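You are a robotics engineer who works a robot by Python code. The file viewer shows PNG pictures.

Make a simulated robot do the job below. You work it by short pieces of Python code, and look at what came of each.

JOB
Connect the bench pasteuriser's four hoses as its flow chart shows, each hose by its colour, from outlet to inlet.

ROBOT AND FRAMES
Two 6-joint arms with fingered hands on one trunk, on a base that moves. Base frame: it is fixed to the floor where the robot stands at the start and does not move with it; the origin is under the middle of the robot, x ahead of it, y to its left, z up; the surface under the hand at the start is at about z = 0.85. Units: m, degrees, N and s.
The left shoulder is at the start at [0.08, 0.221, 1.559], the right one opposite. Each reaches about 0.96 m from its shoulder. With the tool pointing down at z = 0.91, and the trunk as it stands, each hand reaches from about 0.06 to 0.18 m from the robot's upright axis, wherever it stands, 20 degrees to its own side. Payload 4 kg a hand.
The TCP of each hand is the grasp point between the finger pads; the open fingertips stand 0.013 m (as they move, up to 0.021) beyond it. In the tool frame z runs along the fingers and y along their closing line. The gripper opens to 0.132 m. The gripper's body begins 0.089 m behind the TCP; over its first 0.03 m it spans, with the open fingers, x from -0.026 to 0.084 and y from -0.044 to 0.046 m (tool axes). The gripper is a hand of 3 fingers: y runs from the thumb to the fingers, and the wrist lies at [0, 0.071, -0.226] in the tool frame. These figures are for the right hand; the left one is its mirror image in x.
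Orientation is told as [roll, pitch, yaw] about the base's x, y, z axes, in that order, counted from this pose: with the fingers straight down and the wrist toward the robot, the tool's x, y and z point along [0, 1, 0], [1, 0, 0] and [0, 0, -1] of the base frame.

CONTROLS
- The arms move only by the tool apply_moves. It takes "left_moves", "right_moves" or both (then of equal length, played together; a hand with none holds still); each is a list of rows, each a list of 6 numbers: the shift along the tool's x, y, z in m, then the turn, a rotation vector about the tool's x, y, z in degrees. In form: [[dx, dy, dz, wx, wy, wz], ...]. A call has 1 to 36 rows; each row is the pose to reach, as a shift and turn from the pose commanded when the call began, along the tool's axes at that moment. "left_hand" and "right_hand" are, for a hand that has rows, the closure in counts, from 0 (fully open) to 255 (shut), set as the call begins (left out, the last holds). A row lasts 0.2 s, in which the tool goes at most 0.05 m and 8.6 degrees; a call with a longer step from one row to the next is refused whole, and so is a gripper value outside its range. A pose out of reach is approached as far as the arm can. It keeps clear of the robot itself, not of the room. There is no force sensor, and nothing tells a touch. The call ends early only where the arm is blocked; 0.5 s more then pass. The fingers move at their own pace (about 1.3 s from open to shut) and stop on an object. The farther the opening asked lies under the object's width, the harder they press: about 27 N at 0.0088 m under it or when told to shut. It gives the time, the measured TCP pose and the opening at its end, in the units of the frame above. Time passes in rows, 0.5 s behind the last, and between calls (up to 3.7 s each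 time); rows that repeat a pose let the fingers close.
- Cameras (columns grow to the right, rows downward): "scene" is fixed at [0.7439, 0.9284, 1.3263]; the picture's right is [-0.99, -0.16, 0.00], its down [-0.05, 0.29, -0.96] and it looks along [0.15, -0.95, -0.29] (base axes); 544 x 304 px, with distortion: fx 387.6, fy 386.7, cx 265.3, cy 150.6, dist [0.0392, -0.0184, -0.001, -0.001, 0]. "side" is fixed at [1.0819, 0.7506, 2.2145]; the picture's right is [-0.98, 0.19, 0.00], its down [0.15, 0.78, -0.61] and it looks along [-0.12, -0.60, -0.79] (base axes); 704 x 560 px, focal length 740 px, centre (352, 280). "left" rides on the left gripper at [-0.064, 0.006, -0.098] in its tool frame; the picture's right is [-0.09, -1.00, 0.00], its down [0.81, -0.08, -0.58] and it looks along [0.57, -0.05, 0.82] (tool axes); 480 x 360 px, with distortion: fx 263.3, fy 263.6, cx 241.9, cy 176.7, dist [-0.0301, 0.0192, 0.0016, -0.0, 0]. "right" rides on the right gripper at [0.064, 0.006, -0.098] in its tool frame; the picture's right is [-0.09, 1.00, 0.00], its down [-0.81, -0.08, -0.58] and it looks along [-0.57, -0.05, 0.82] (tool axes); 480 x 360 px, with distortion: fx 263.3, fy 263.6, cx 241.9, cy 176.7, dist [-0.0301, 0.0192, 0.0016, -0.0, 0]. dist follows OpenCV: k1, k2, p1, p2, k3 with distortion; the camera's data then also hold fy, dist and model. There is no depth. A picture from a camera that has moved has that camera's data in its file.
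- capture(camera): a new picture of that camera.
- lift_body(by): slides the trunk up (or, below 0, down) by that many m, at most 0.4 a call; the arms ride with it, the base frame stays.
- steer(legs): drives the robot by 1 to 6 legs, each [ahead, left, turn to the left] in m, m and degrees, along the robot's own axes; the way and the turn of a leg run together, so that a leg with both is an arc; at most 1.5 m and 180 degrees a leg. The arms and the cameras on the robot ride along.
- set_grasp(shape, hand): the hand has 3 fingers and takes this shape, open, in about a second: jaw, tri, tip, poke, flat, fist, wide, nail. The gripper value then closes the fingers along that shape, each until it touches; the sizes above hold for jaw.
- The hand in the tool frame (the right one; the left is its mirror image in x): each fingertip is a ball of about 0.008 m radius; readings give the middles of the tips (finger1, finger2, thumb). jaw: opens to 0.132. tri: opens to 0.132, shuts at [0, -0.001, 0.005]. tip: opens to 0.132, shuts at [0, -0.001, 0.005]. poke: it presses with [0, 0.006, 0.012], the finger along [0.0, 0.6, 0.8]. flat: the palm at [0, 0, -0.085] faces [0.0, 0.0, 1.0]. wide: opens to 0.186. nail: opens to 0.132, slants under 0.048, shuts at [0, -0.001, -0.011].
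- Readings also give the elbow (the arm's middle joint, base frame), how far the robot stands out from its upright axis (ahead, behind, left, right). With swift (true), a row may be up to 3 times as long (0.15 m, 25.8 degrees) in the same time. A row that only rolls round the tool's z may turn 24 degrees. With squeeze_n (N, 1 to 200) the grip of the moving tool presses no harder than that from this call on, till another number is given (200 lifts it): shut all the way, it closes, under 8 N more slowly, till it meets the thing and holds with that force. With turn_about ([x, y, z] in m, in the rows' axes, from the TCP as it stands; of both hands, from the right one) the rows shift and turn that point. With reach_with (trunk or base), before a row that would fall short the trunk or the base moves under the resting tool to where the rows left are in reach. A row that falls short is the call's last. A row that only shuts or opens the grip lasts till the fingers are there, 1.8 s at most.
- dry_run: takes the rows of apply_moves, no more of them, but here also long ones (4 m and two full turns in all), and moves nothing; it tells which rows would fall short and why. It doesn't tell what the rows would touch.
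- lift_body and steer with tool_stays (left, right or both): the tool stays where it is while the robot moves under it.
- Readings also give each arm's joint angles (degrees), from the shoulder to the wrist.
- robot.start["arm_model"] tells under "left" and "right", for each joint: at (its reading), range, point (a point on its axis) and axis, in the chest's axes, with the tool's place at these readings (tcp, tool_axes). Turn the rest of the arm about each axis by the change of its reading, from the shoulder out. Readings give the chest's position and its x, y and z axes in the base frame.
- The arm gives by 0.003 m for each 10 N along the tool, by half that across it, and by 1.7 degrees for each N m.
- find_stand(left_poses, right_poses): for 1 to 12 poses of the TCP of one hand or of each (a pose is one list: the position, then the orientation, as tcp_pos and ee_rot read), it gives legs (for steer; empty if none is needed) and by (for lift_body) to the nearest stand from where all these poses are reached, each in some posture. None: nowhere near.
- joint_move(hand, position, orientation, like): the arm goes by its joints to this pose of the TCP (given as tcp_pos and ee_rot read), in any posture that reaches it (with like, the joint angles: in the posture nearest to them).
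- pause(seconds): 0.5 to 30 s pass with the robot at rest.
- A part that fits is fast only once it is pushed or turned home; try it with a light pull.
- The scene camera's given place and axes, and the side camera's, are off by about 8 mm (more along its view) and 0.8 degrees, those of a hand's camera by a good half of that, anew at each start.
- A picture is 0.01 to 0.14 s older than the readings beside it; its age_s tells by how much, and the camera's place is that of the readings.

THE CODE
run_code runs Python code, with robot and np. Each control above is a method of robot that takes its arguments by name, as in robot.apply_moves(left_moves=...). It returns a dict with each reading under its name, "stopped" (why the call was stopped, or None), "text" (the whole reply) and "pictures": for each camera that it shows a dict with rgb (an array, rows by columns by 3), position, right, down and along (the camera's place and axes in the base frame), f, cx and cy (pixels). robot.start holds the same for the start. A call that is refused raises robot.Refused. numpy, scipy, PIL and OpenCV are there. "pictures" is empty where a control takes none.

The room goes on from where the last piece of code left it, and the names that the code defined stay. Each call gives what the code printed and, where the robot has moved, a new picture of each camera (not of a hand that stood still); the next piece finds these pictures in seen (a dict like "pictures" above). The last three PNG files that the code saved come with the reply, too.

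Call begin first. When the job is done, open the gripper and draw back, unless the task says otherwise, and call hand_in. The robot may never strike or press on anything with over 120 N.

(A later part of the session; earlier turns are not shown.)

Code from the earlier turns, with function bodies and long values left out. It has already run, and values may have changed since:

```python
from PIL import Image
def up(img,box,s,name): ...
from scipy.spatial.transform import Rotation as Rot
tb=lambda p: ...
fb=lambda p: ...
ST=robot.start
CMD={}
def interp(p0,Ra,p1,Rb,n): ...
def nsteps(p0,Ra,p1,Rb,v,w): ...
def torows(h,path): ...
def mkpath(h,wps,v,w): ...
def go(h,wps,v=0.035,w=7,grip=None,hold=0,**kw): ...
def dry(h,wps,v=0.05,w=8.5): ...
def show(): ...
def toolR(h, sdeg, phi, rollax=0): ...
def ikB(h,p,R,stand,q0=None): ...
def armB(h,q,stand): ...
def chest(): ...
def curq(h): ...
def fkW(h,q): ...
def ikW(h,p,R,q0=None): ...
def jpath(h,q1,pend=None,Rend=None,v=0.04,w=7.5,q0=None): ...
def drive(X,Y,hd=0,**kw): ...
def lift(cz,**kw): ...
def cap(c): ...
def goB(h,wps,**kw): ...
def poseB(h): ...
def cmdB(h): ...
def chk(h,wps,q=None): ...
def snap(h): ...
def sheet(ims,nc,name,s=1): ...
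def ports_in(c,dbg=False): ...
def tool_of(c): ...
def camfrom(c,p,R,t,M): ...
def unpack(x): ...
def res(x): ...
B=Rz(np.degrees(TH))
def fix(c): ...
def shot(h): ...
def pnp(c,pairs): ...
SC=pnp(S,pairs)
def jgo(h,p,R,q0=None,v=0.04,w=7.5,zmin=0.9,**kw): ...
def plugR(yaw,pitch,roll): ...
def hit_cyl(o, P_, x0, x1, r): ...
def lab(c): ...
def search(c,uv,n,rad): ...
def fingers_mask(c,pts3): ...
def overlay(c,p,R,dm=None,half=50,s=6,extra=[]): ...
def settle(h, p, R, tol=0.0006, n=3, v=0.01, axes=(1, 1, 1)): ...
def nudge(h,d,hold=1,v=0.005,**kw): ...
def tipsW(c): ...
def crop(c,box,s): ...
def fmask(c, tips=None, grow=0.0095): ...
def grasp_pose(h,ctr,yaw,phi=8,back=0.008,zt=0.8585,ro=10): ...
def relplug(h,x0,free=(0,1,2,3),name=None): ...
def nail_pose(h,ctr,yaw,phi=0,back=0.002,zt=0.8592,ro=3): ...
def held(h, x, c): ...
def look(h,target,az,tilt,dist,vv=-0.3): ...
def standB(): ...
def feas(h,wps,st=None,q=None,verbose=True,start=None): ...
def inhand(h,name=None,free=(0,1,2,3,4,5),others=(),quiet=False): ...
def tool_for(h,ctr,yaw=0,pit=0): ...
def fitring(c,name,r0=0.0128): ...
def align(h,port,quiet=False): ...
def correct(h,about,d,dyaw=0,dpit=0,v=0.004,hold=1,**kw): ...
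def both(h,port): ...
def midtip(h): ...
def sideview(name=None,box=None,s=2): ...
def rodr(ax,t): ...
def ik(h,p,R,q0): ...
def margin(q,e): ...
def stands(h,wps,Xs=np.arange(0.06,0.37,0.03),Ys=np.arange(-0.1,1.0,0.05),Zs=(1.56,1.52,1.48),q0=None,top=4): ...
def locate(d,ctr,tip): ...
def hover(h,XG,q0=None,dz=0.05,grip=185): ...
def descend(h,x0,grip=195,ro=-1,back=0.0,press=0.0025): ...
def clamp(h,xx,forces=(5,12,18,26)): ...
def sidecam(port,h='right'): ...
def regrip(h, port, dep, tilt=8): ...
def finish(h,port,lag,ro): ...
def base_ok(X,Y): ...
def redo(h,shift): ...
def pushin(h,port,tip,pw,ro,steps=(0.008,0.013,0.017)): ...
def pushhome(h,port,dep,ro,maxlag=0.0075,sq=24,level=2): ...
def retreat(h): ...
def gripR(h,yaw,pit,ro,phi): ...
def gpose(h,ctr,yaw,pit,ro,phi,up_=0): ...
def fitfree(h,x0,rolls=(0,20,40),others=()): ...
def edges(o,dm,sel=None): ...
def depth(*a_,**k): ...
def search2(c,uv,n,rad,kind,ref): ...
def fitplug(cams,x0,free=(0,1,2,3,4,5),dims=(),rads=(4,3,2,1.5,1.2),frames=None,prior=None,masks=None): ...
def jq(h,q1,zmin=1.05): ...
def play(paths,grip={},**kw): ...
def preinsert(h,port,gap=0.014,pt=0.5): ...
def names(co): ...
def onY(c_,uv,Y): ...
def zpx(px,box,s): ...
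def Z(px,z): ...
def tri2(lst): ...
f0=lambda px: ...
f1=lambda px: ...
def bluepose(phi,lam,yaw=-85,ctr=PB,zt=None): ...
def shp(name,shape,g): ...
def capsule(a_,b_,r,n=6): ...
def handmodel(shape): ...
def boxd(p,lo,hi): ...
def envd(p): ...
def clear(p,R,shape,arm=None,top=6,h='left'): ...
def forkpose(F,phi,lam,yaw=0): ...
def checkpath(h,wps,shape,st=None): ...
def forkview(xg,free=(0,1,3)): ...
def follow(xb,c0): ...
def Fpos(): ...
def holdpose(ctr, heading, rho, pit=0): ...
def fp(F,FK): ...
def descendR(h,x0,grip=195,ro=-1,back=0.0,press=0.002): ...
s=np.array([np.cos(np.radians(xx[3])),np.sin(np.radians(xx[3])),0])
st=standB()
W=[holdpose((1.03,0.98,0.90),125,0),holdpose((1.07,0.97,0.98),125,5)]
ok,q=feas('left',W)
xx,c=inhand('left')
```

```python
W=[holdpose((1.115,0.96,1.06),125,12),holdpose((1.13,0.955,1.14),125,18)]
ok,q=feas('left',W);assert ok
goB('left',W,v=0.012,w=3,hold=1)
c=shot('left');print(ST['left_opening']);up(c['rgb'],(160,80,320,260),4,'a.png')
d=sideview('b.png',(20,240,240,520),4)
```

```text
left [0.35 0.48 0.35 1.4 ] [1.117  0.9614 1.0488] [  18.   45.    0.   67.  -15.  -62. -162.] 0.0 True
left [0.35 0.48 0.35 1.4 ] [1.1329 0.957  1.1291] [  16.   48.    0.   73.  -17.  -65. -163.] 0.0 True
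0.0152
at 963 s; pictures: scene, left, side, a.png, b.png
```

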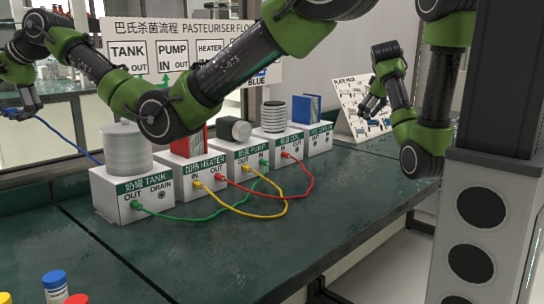

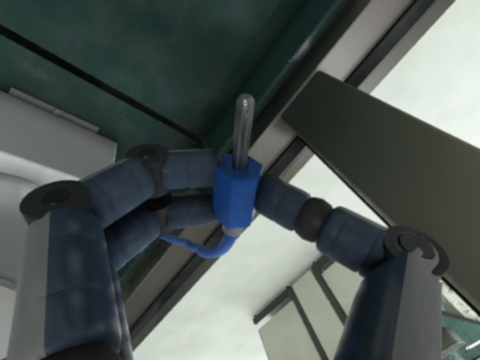

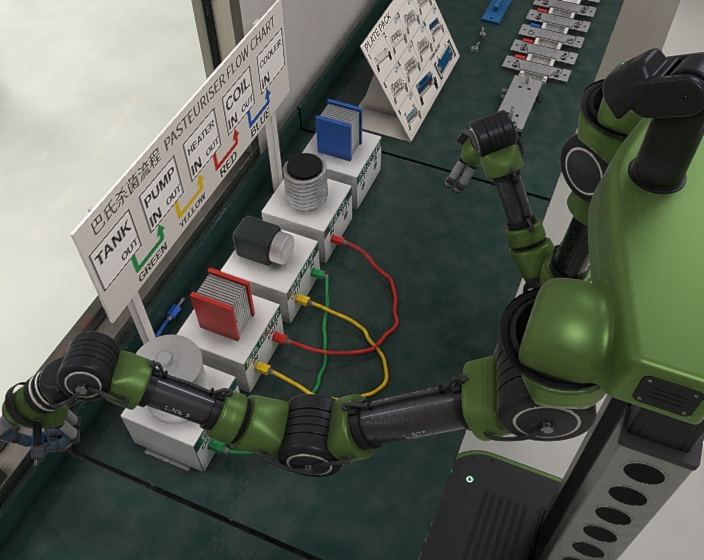

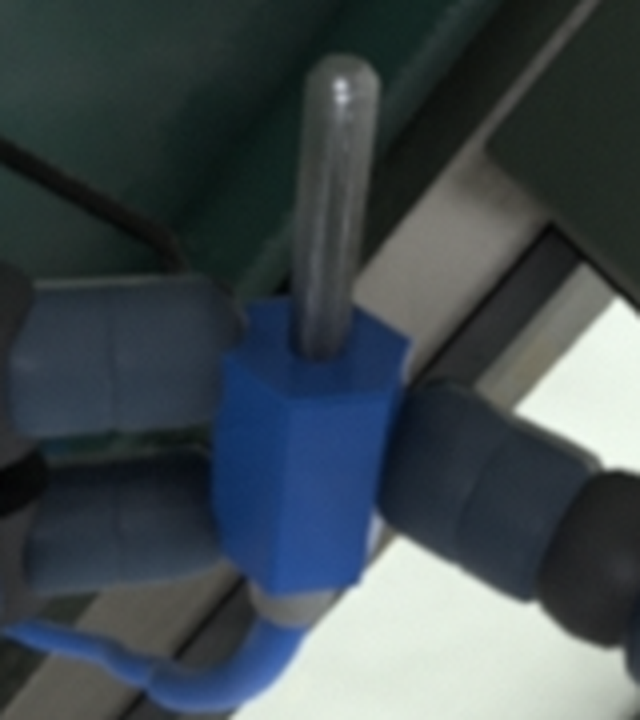

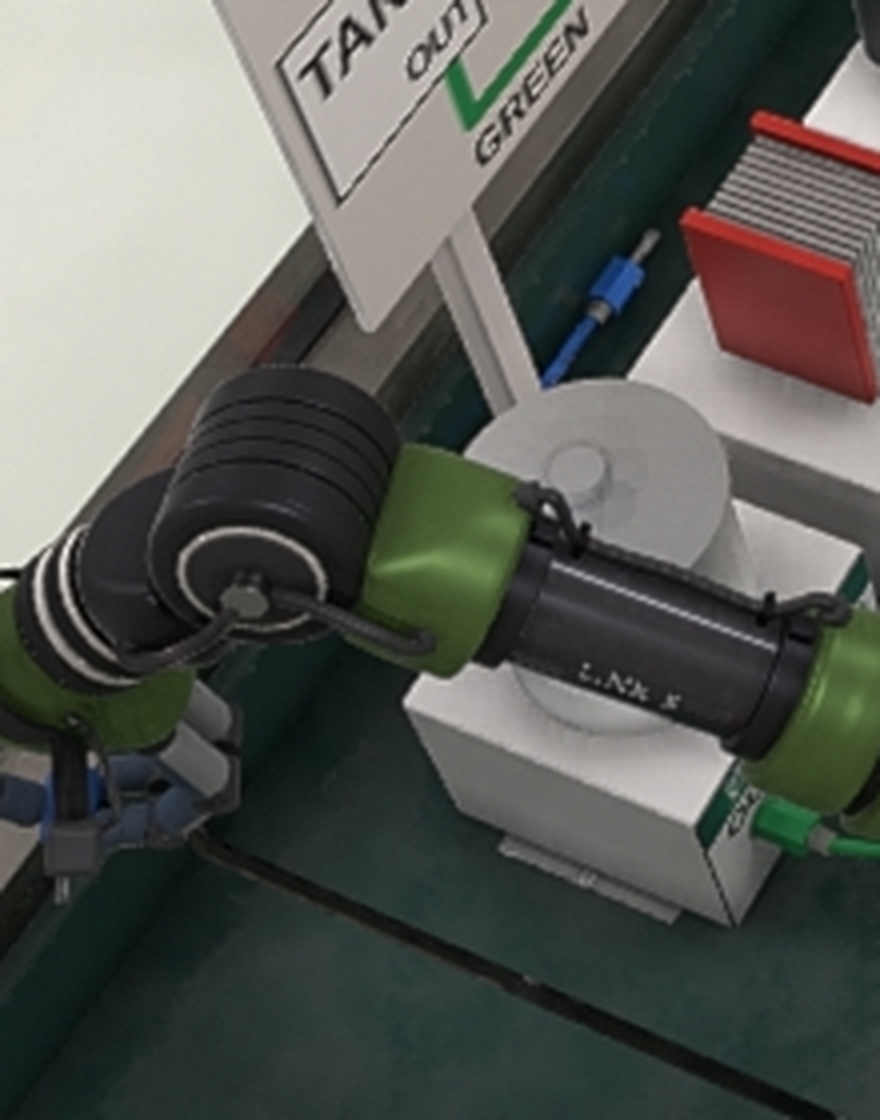

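```python
lift(1.57,tool_stays='left');print(standB(),curq('left'))
W=[holdpose((1.135,0.96,1.21),125,20),holdpose((1.135,0.965,1.28),126,22)]
ok,q=feas('left',W);assert ok
ims=[]
for w_ in W:
    goB('left',[w_],v=0.012,w=3,hold=1)
    c=shot('left');print(ST['left_opening']);ims.append(cap('scene')['rgb'][:260,:200]);ims.append(cap('side')['rgb'][260:520,:200])
Image.fromarray(np.hstack(ims)).resize((1800,585),Image.BICUBIC).save('b.png');up(c['rgb'],(160,80,320,260),4,'a.png')
```

```text
(np.float64(0.3519296408021513), np.float64(0.4802399066350783), np.float64(0.34516820549254135), 1.571) [  16.    40.1    0.    58.6  -22.6  -44.1 -153.3]
left [0.35 0.48 0.35 1.57] [1.1382 0.9623 1.1992] [  16.   42.    0.   66.  -20.  -51. -158.] 0.0 True
left [0.35 0.48 0.35 1.57] [1.1385 0.9675 1.2693] [  17.   45.    0.   72.  -20.  -58. -160.] 0.0 True
0.0154
0.0154
at 971 s; pictures: scene, right, left, side, b.png, a.png
```

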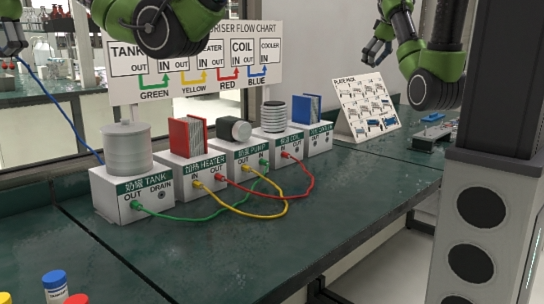

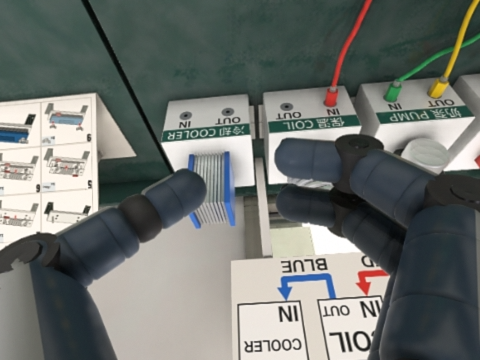

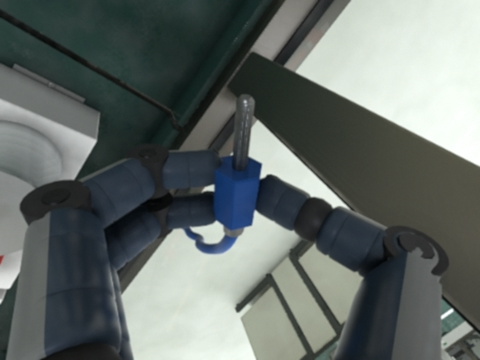

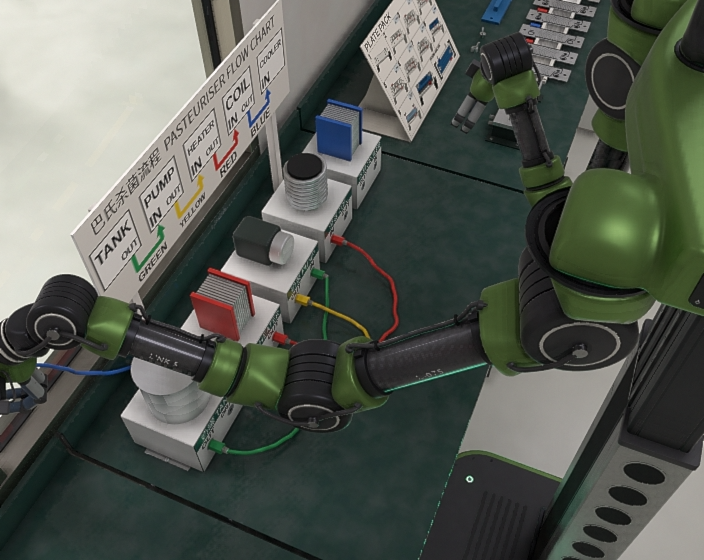

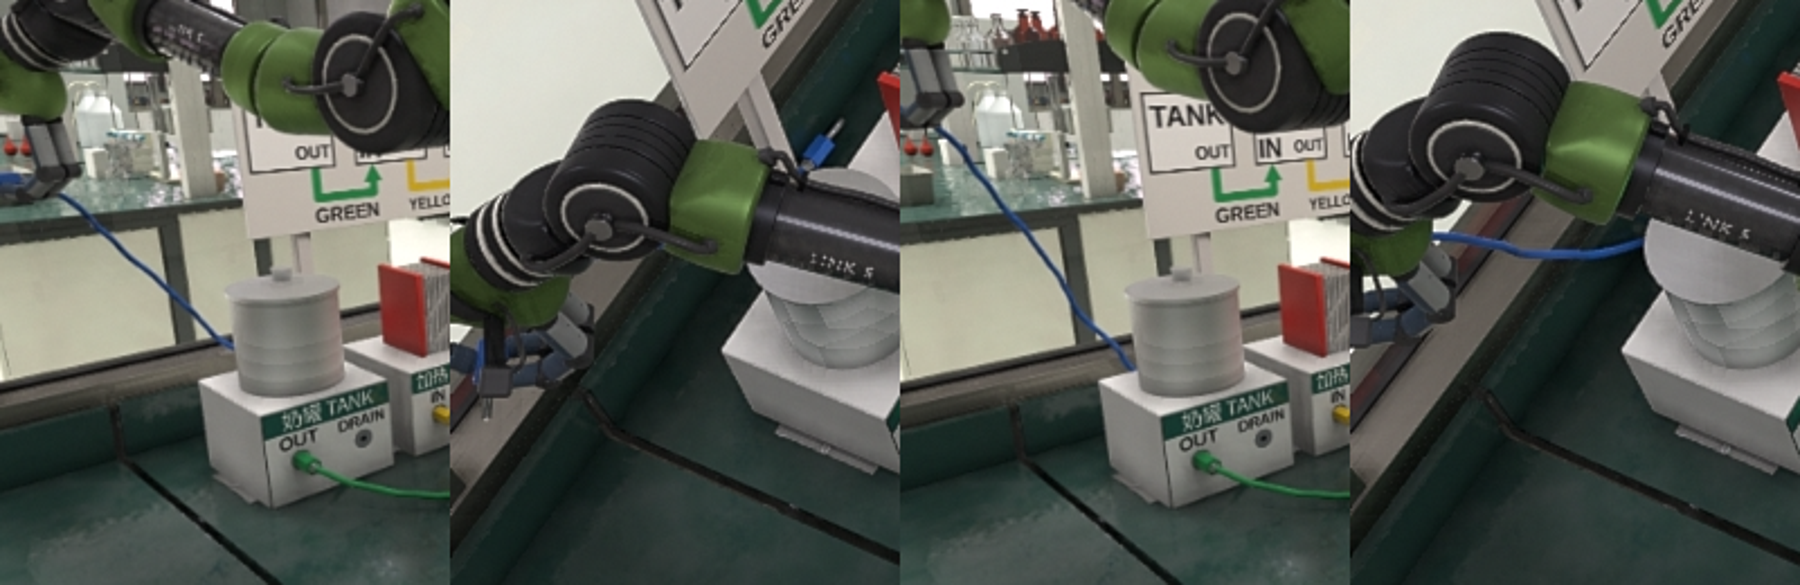

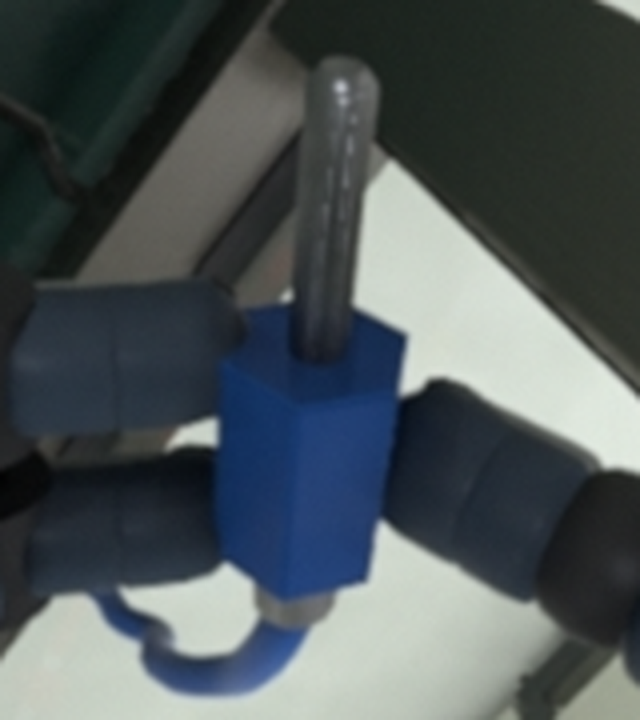

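```python
W=[holdpose((1.13,0.985,1.35),128,27),holdpose((1.12,1.02,1.41),132,33)]
ok,q=feas('left',W);assert ok
ims=[]
for w_ in W:
    goB('left',[w_],v=0.012,w=3,hold=1)
    c=shot('left');print(ST['left_opening']);ims.append(cap('scene')['rgb'][:260,:200]);ims.append(cap('side')['rgb'][260:520,:200])
Image.fromarray(np.hstack(ims)).resize((1800,585),Image.BICUBIC).save('b.png');up(c['rgb'],(160,80,320,260),4,'a.png')
```

```text
left [0.35 0.48 0.35 1.57] [1.1341 0.9882 1.3398] [  18.   47.    0.   78.  -21.  -61. -161.] 0.0 True
left [0.35 0.48 0.35 1.57] [1.1247 1.0242 1.4004] [  19.   49.    0.   81.  -24.  -61. -161.] 0.0 True
0.0153
0.0153
at 977 s; pictures: scene, left, side, b.png, a.png
```

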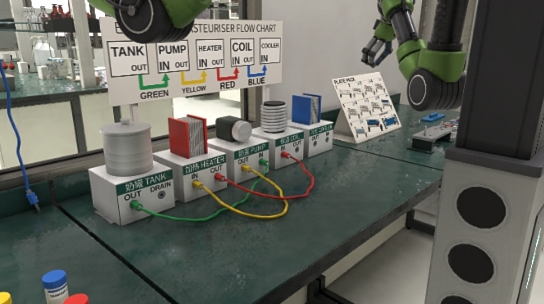

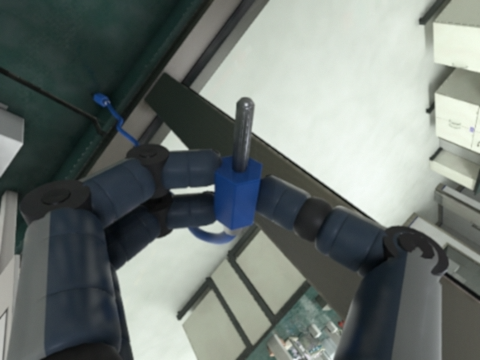

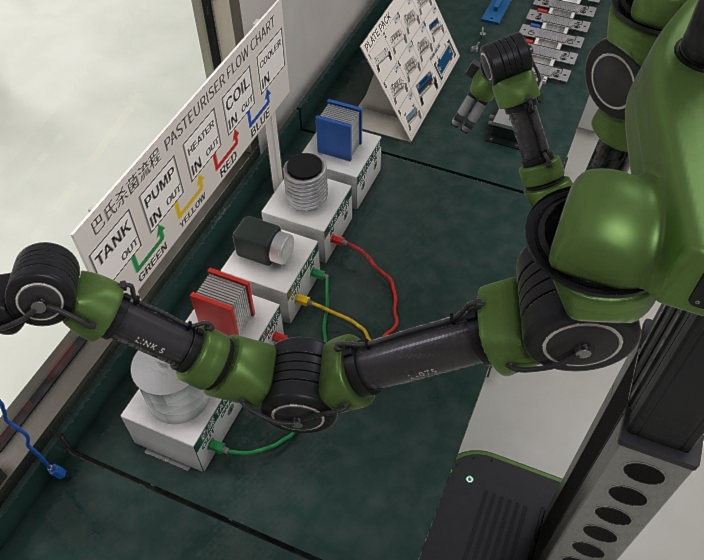

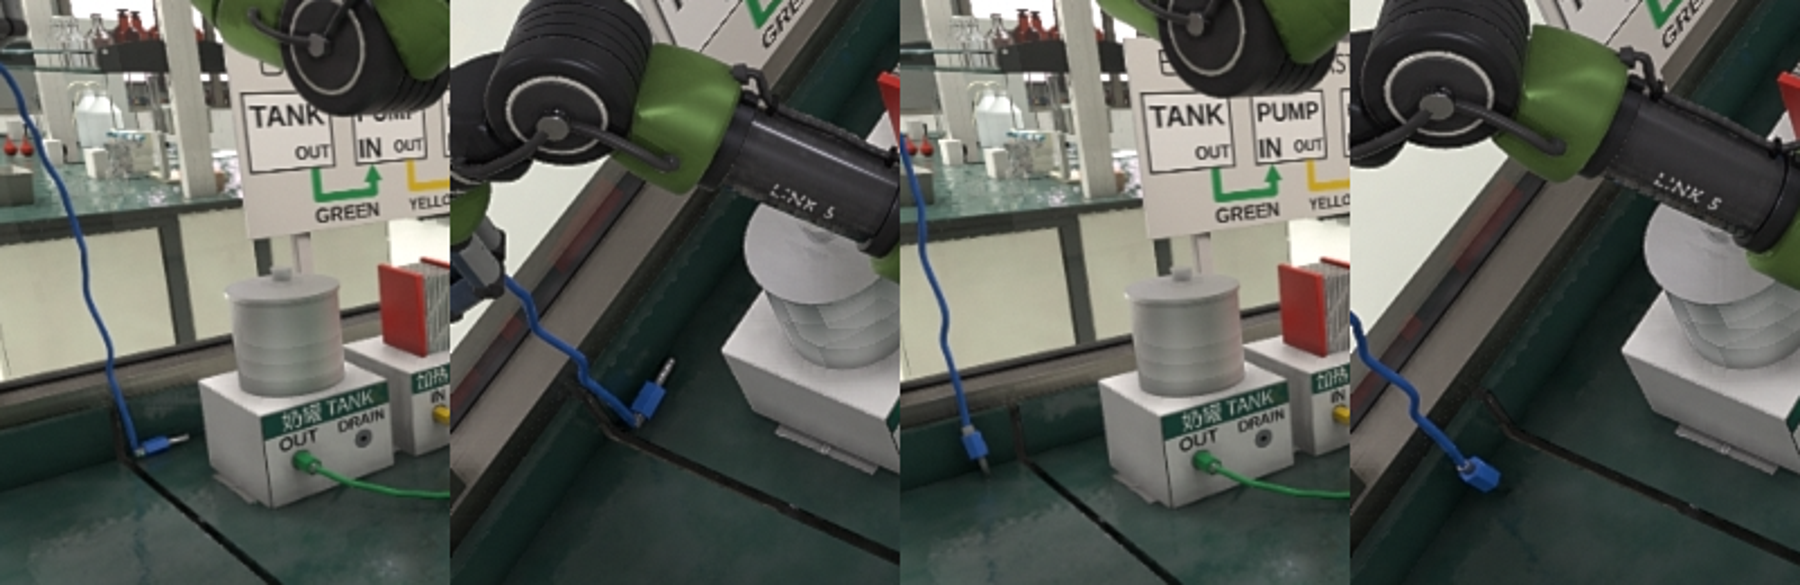

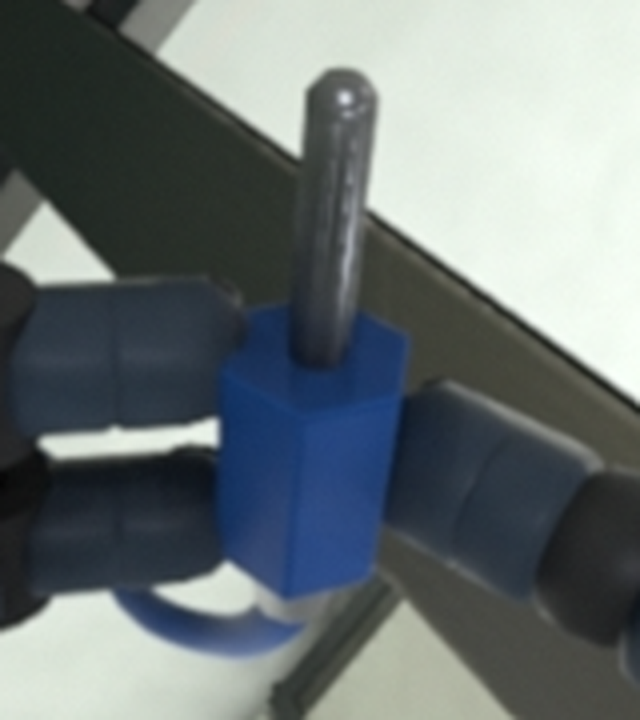

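```python
q=curq('left')
for ctr,hdg,rho,pit,X,Y in [((1.04,1.02,1.48),135,38,-12,0.35,0.48),((0.83,1.02,1.48),135,38,-12,0.14,0.48),((0.82,0.75,1.48),115,38,-20,0.14,0.48),((0.80,0.45,1.48),90,38,-25,0.14,0.48),((0.80,0.30,1.48),80,38,-25,0.14,0.48),((0.80,0.02,1.48),80,38,-25,0.14,0.2)]:
    p,R=holdpose(ctr,hdg,rho,pit);s_=(X,Y,0,1.57);q,e=ikB('left',p,R,s_,q);A_=armB('left',q,s_);print(np.round(ctr,2),round(hdg),rho,pit,q.round(0),round(e,1),A_[3].round(2),A_[5].round(2),'stem',(-R[:,0]).round(2))
```

```text
[1.04 1.02 1.48] 135 38 -12 [  17.   48.    0.   96.  -39.  -72. -168.] 0.0 [0.72 0.79 1.35] [0.94 0.86 1.6 ] stem [-0.78  0.6   0.16]
[0.83 1.02 1.48] 135 38 -12 [  17.   48.    0.   96.  -39.  -72. -168.] 0.0 [0.51 0.79 1.35] [0.73 0.86 1.6 ] stem [-0.78  0.6   0.16]
[0.82 0.75 1.48] 115 38 -20 [ -11.   41.    0.  109.  -51.  -81. -172.] 4.0 [0.49 0.65 1.32] [0.69 0.61 1.6 ] stem [-0.59  0.76  0.27]
[0.8  0.45 1.48] 90 38 -25 [ -40.   46.    0.   98.  -60.  -80. -168.] 0.0 [0.45 0.51 1.34] [0.62 0.36 1.59] stem [-0.26  0.91  0.33]
[0.8  0.3  1.48] 80 38 -25 [ -49.   55.    0.   78.  -61.  -74. -159.] 0.0 [0.43 0.45 1.38] [0.61 0.24 1.59] stem [-0.1   0.94  0.33]
[0.8  0.02 1.48] 80 38 -25 [ -49.   55.    0.   78.  -61.  -74. -159.] 0.0 [0.43 0.17 1.38] [ 0.61 -0.04  1.59] stem [-0.1   0.94  0.33]
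at 977 s; pictures: none, as the robot has not moved
```

```python
W=[holdpose((1.04,1.02,1.48),141,38,-14)]
ok,q=feas('left',W);assert ok
goB('left',W,v=0.012,w=3,hold=1)
c=shot('left');ims=[c['rgb'][80:260,160:320]]
drive(0.14,0.48)
c=shot('left');ims.append(c['rgb'][80:260,160:320]);print(ST['left_opening'],standB(),poseB('left')[0])
Image.fromarray(np.hstack(ims)).resize((1280,720),Image.LANCZOS).save('a.png')
```

```text
left [0.35 0.48 0.35 1.57] [1.0422 1.0271 1.4712] [  15.   49.    0.   92.  -48.  -74. -163.] 0.0 True
0.0147 (np.float64(0.13515376638538434), np.float64(0.48227467218572123), np.float64(0.34516820549254135), 1.571) [0.8232 1.0282 1.4727]
at 985 s; pictures: scene, right, left, side, a.png
```

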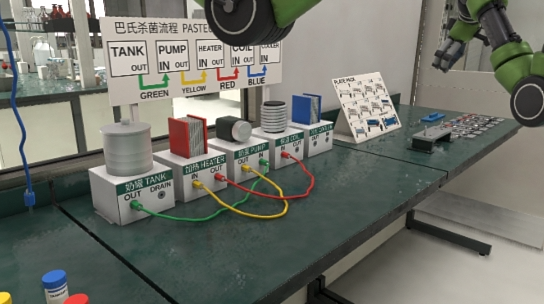

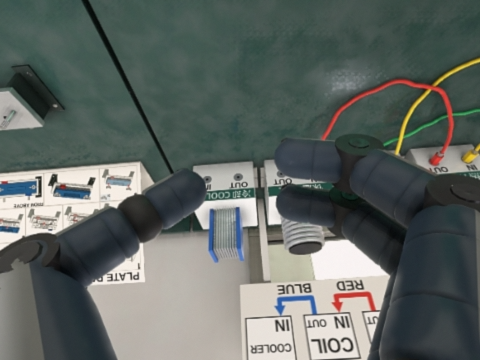

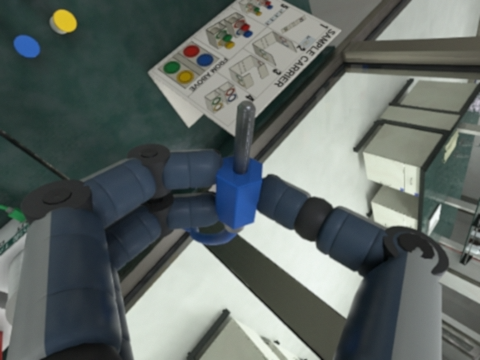

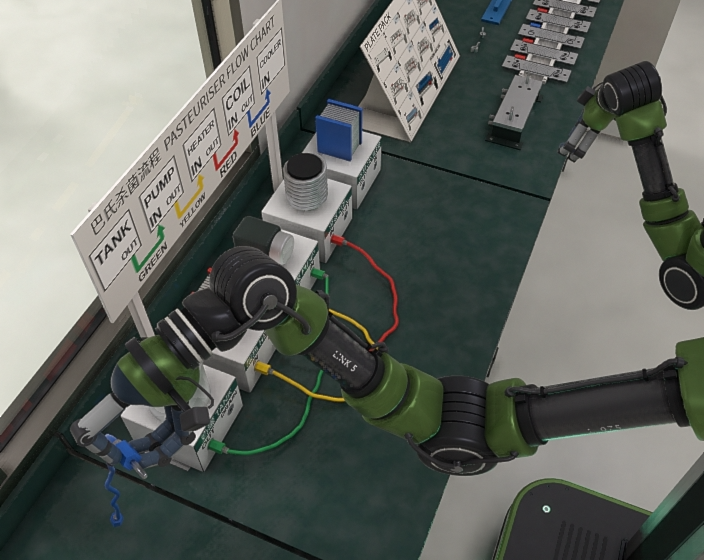

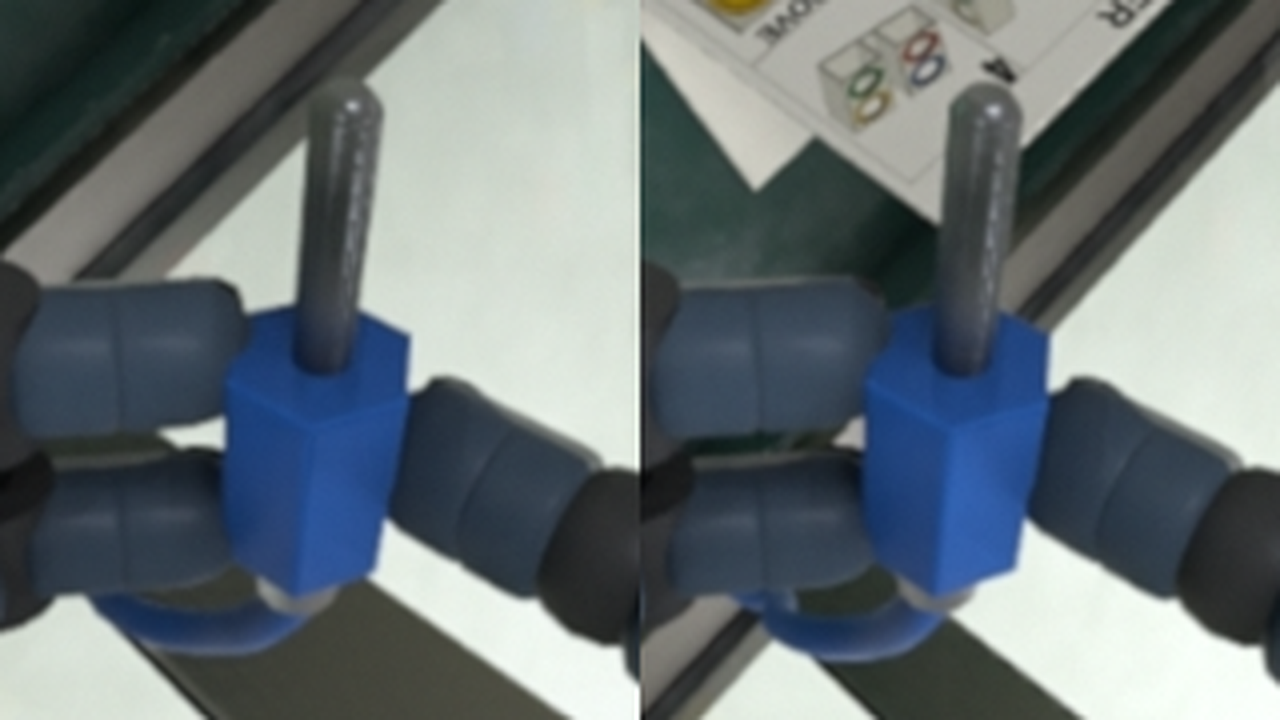

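```python
s_=dict(SC);s_['rgb']=seen['scene']['rgb'];d=sideview()
print('tail',tri2([(s_,(31,210)),(d,(118,526))]))
W=[holdpose((0.78,0.92,1.485),140,48,-18),holdpose((0.79,0.72,1.485),122,52,-22),holdpose((0.80,0.47,1.485),103,52,-25),holdpose((0.80,0.31,1.485),90,52,-25)]
ok,q=feas('left',W);print(dry('left',[(fb(p),B@R) for p,R in W]))
```

```text
tail (array([1.023, 0.98 , 0.937]), [[-0.5, 0.2], [0.4, -0.5]])
left [0.14 0.48 0.35 1.57] [0.7825 0.9285 1.4777] [   2.   39.    0.  107.  -65.  -75. -162.] 0.0 True
left [0.14 0.48 0.35 1.57] [0.7948 0.7281 1.4784] [ -20.   36.    0.  109.  -74.  -75. -160.] 0.0 True
left [0.14 0.48 0.35 1.57] [0.8069 0.4766 1.4786] [ -42.   44.    0.   92.  -81.  -75. -152.] 0.0 True
left [0.14 0.48 0.35 1.57] [0.8082 0.3149 1.4786] [ -51.   53.    0.   73.  -82.  -71. -142.] 0.0 True
every row is in reach
left fingertips at the last pose, as now bent (base frame): [[0.835, -0.185, 1.476], [0.829, -0.208, 1.47], [0.845, -0.207, 1.497]]
at 989 s; pictures: scene, side
```

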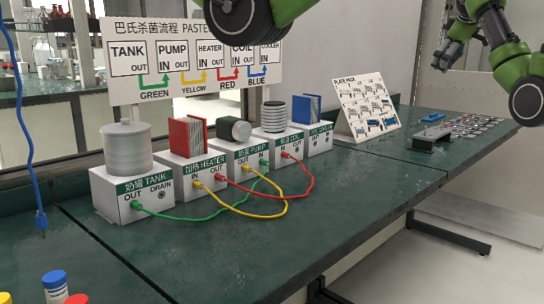

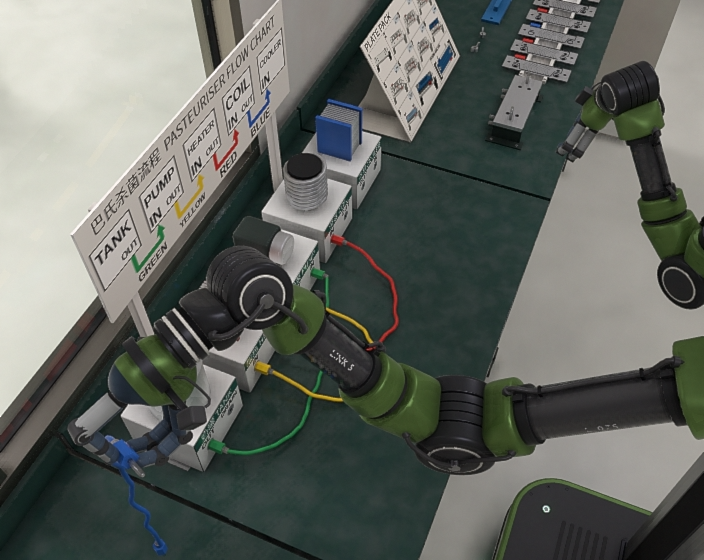

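```python
W=[holdpose((0.81,1.0,1.39),141,48,-16)]
ok,q=feas('left',W);assert ok
goB('left',W,v=0.015,w=3,hold=6)
c=shot('left');print(ST['left_opening']);up(c['rgb'],(160,80,320,260),4,'a.png')
```

```text
left [0.14 0.48 0.35 1.57] [0.8127 1.0084 1.3826] [  11.   34.    0.   96.  -62.  -63. -148.] 0.0 True
0.0147
at 996 s; pictures: scene, left, side, a.png
```

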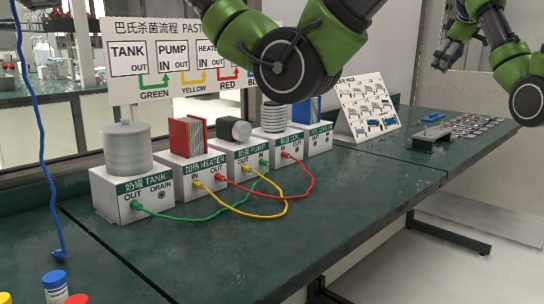

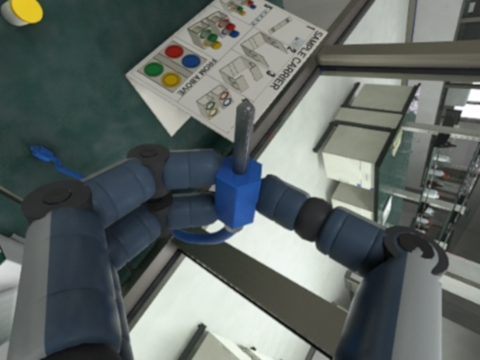

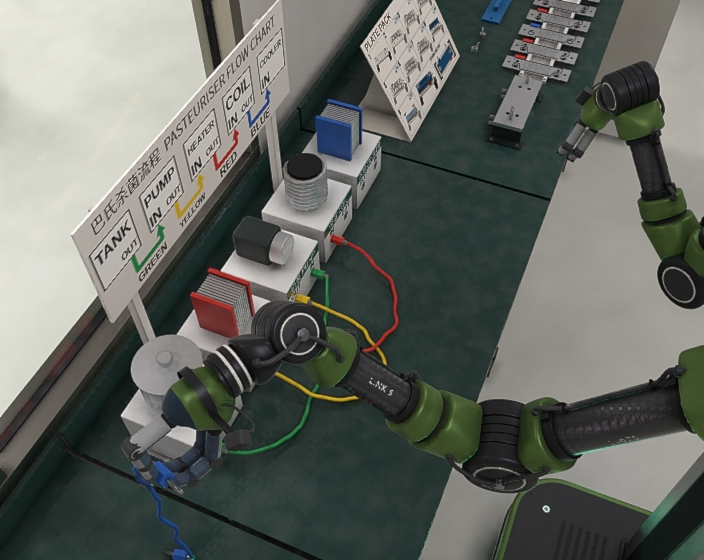

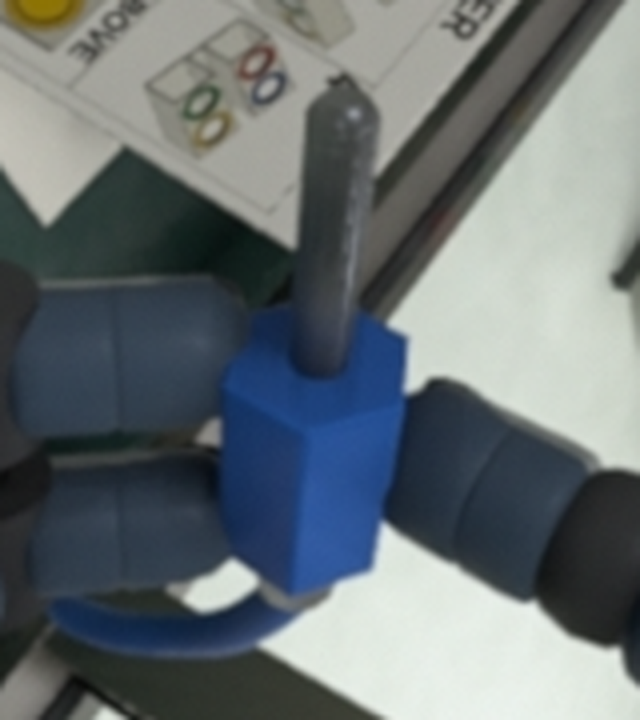

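```python
def smooth(h,wps,n=34,hold=1):
    path=[CMD[h]]+mkpath(h,[(fb(p),B@R) for p,R in wps],0.002,0.5)
    L=np.r_[0,np.cumsum([np.linalg.norm(b_[0]-a_[0])+0.1*Rot.from_matrix(a_[1].T@b_[1]).magnitude() for a_,b_ in zip(path[:-1],path[1:])])]
    u=np.arange(1,n+1)/n;sfrac=u-np.sin(2*np.pi*u)/(2*np.pi)*0.9
    from scipy.spatial.transform import Slerp
    sl=Slerp(L,Rot.from_matrix([b_[1] for b_ in path]));Pp=np.array([b_[0] for b_ in path])
    out=[(np.array([np.interp(t*L[-1],L,Pp[:,k]) for k in range(3)]),sl(min(t*L[-1],L[-1])).as_matrix()) for t in sfrac]
    out[-1]=path[-1]
    return play({h:out+[out[-1]]*hold})
W1=[holdpose((0.80,1.02,1.485),141,50,-18)]
W2=[holdpose((0.78,0.92,1.485),136,50,-20),holdpose((0.78,0.72,1.485),122,52,-22),holdpose((0.79,0.47,1.485),103,52,-25),holdpose((0.80,0.36,1.485),95,52,-25)]
ok,q=feas('left',W1+W2);assert ok
smooth('left',W1,16)
smooth('left',W2,35)
c=shot('left');print(ST['left_opening']);up(c['rgb'],(160,80,320,260),4,'a.png')
```

```text
left [0.13 0.48 0.35 1.57] [0.8025 1.0287 1.478 ] [  13.   42.    0.   99.  -59.  -66. -159.] 0.0 True
left [0.13 0.48 0.35 1.57] [0.7829 0.9287 1.4781] [   2.   37.    0.  108.  -64.  -72. -163.] 0.0 True
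left [0.13 0.48 0.35 1.57] [0.7848 0.7281 1.4784] [ -20.   35.    0.  111.  -74.  -75. -161.] 0.0 True
left [0.13 0.48 0.35 1.57] [0.7969 0.4766 1.4786] [ -42.   43.    0.   94.  -81.  -76. -152.] 0.0 True
left [0.13 0.48 0.35 1.57] [0.8078 0.3656 1.4786] [ -49.   50.    0.   79.  -82.  -74. -145.] 0.0 True
0.0147
at 1008 s; pictures: scene, left, side, a.png
```

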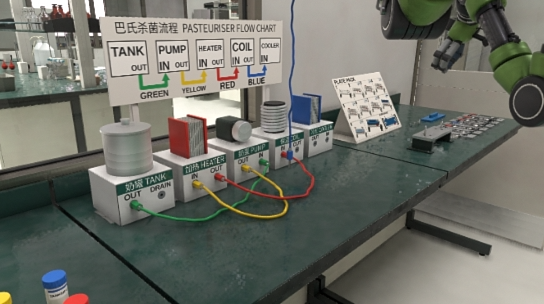

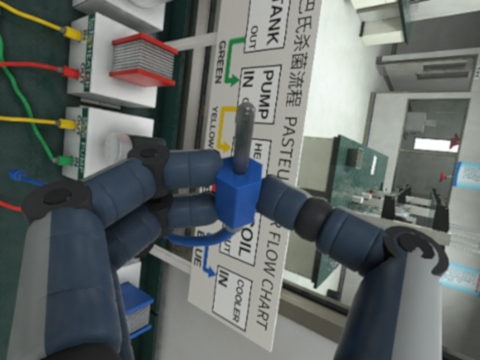

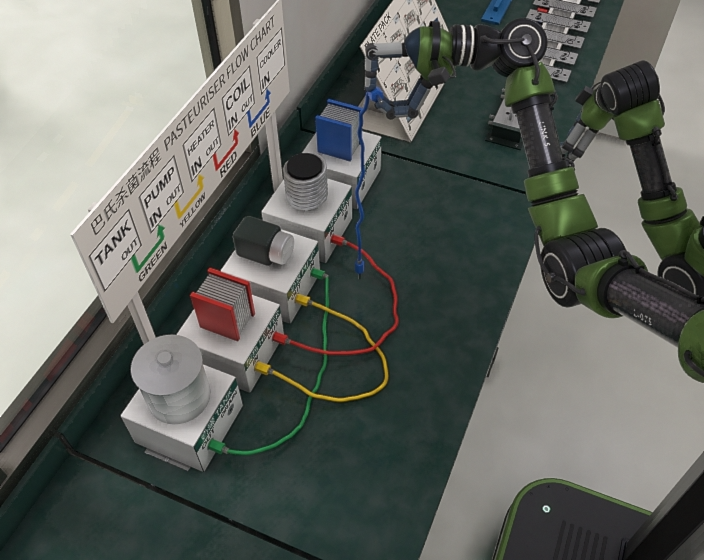

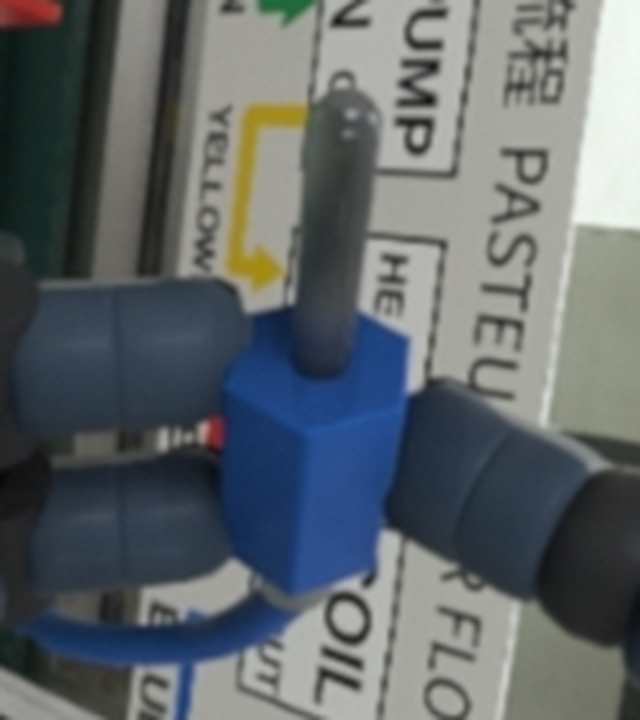

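```python
goB('left',[holdpose((0.80,0.36,1.485),106,52,-25)],v=0.01,w=2)
drive(0.16,0.24,tool_stays='left');print(standB(),poseB('left')[0],curq('left'))
W=[holdpose((0.79,0.0,1.485),88,52,-25)]
ok,q=feas('left',W);assert ok
smooth('left',W,24,hold=2)
s_=dict(SC);s_['rgb']=cap('scene')['rgb'];d=sideview()
c=shot('left');print(ST['left_opening']);up(c['rgb'],(160,80,320,260),4,'a.png')
```

```text
(np.float64(0.15745686756842966), np.float64(0.23684799947548216), np.float64(0.6451682054925456), 1.5713) [0.8124 0.3698 1.4767] [ -31.6   35.     0.   111.3  -72.1  -73.4 -163.4]
left [0.16 0.24 0.65 1.57] [0.7984 0.0046 1.4786] [ -57.   57.    0.   64.  -85.  -74. -137.] 0.0 True
0.0146
at 1022 s; pictures: scene, right, left, side, a.png
```

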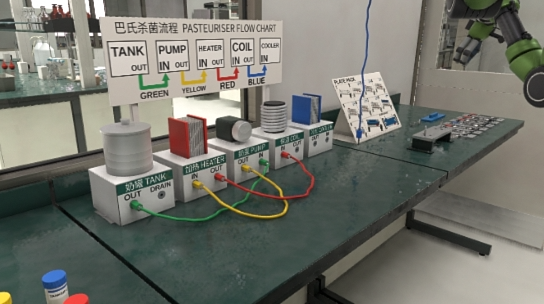

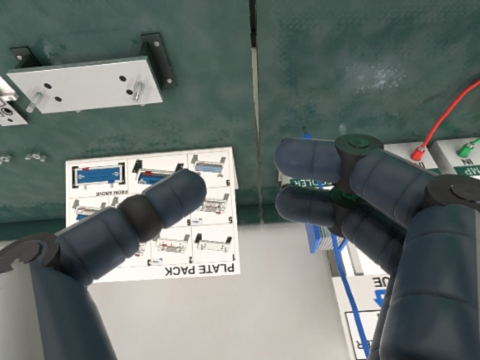

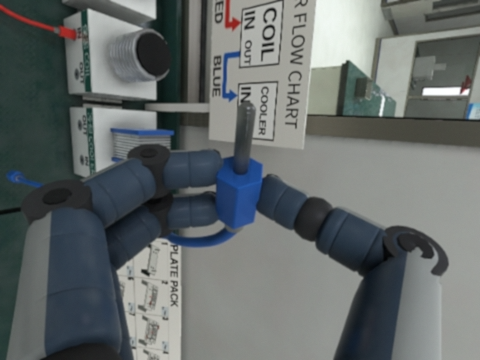

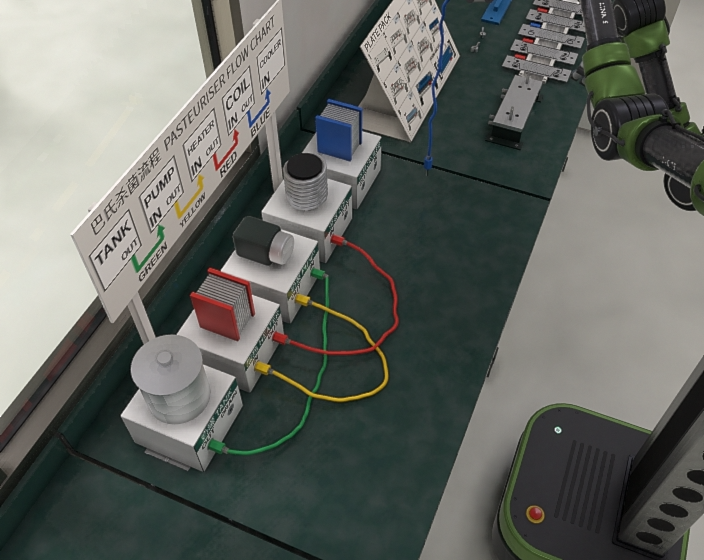

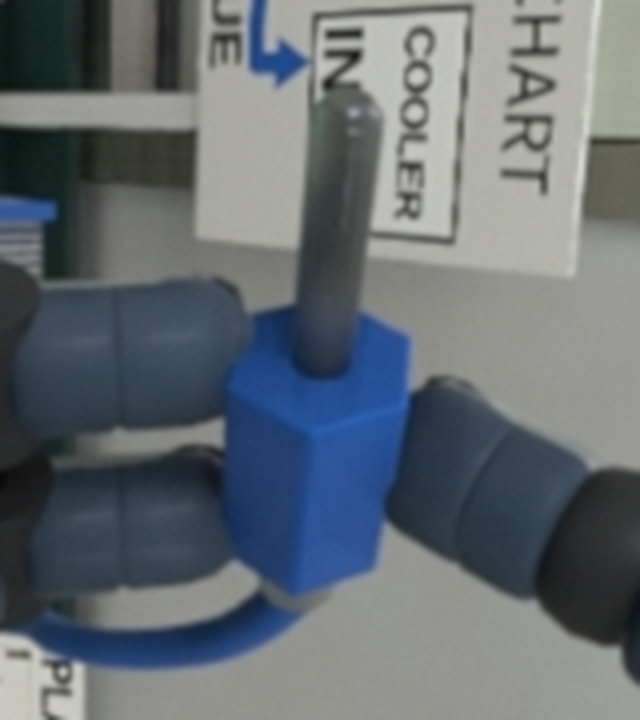

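```python
tl,res=tri2([(s_,(359,142.5)),(d,(427.5,174))]);print(tl,res)
dz=tl[2]-0.85;dy=-0.07-tl[1];dx=0.84-tl[0];print(dx,dy,dz)
dx=np.clip(dx,-.03,.04);dy=np.clip(dy,-.04,.04)
h0=np.array([0.79+dx,dy,1.485-dz])
W=[holdpose(h0+[0,0,0.012],88,50,-25),holdpose(h0+[-0.012,0,-0.005],88,48,-25),holdpose(h0+[-0.09,0,-0.07],88,45,-25)]
ok,q=feas('left',W);assert ok
smooth('left',W,30,hold=2)
d=sideview('b.png',(340,60,560,300),4)
```

```text
[ 0.828 -0.079  0.909] [[-0.4, 0.1], [0.5, -0.2]]
0.01200000000000001 0.008999999999999994 0.05900000000000005
left [0.16 0.24 0.65 1.57] [0.8101 0.0136 1.4313] [ -56.   55.    0.   63.  -84.  -73. -134.] 0.0 True
left [0.16 0.24 0.65 1.57] [0.7979 0.0136 1.414 ] [ -57.   53.    0.   64.  -82.  -74. -134.] 0.0 True
left [0.16 0.24 0.65 1.57] [0.7195 0.0136 1.3486] [ -62.   43.    0.   74.  -83.  -81. -135.] 0.0 True
at 1028 s; pictures: scene, left, side, b.png
```

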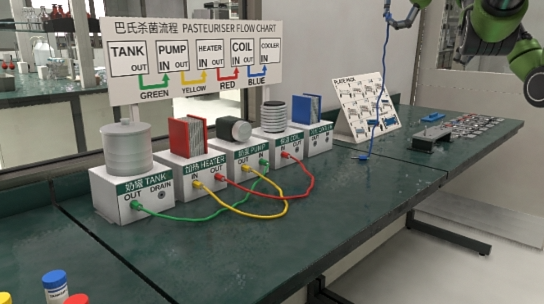

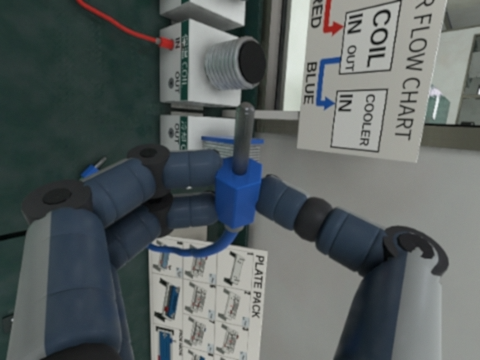

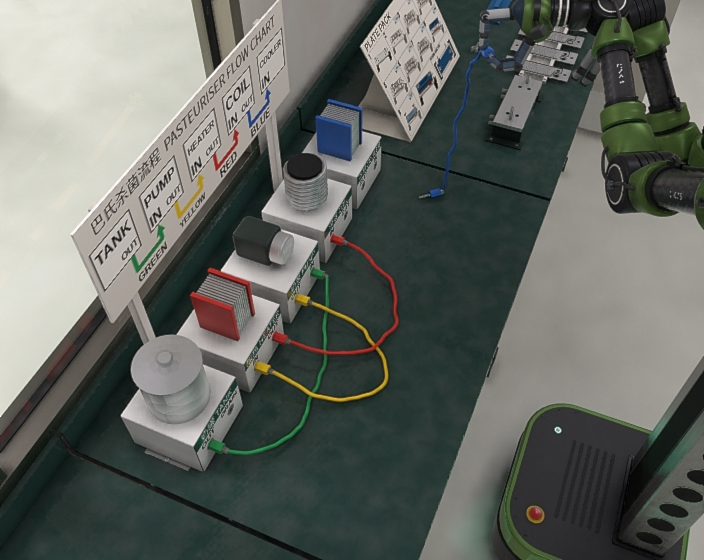

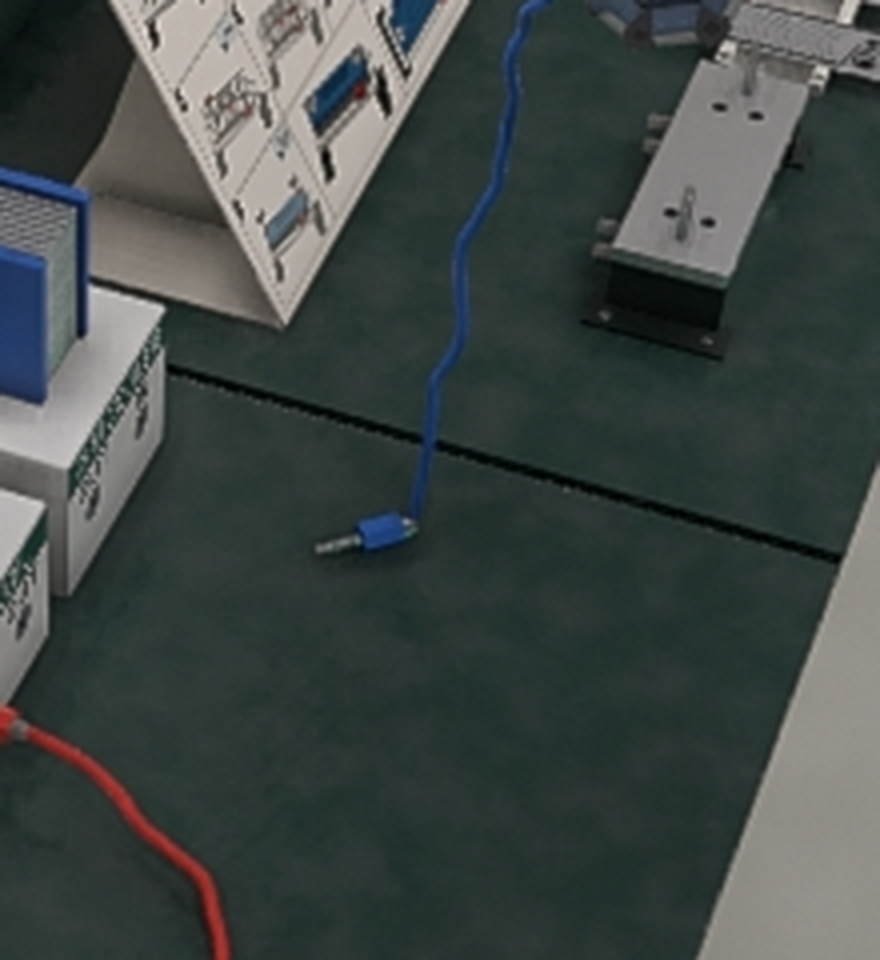

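```python
st=standB();print(poseB('right')[0],curq('right'))
wr_=[(np.array([st[0]+0.30,st[1]-0.62,1.20]),toolR('right',-25,20))]
ok,q=feas('right',wr_);assert ok
goB('right',wr_,v=0.04,w=8)
W=[holdpose((0.64,0.02,1.27),88,35,-20),holdpose((0.61,0.09,1.17),92,22,-12),holdpose((0.615,0.19,1.07),96,12,-5)]
ok,q=feas('left',W);print(dry('left',[(fb(p),B@R) for p,R in W]));assert ok
smooth('left',W,34,hold=2)
d=sideview('b.png',(340,120,560,400),4)
```

```text
[ 0.5478 -0.2019  1.212 ] [  34.9   -3.6    0.   142.3  -22.5  -99.2 -128.8]
right [0.16 0.24 0.65 1.57] [ 0.4575 -0.3831  1.2   ] [  60.    6.    0.  128.  -23.  -94. -127.] 0.0 True
left [0.16 0.24 0.65 1.57] [0.6463 0.0237 1.2611] [ -66.   32.    0.   84.  -74.  -86. -135.] 0.0 True
left [0.16 0.24 0.65 1.57] [0.6141 0.0925 1.1596] [ -62.   18.    0.   97.  -58.  -88. -132.] 0.0 True
left [0.16 0.24 0.65 1.57] [0.6173 0.1912 1.0588] [ -49.    4.    0.  103.  -44.  -78. -129.] 0.0 True
every row is in reach
left fingertips at the last pose, as now bent (base frame): [[0.609, -0.176, 1.07], [0.598, -0.198, 1.068], [0.627, -0.2, 1.077]]
at 1038 s; pictures: scene, right, left, side, b.png
```

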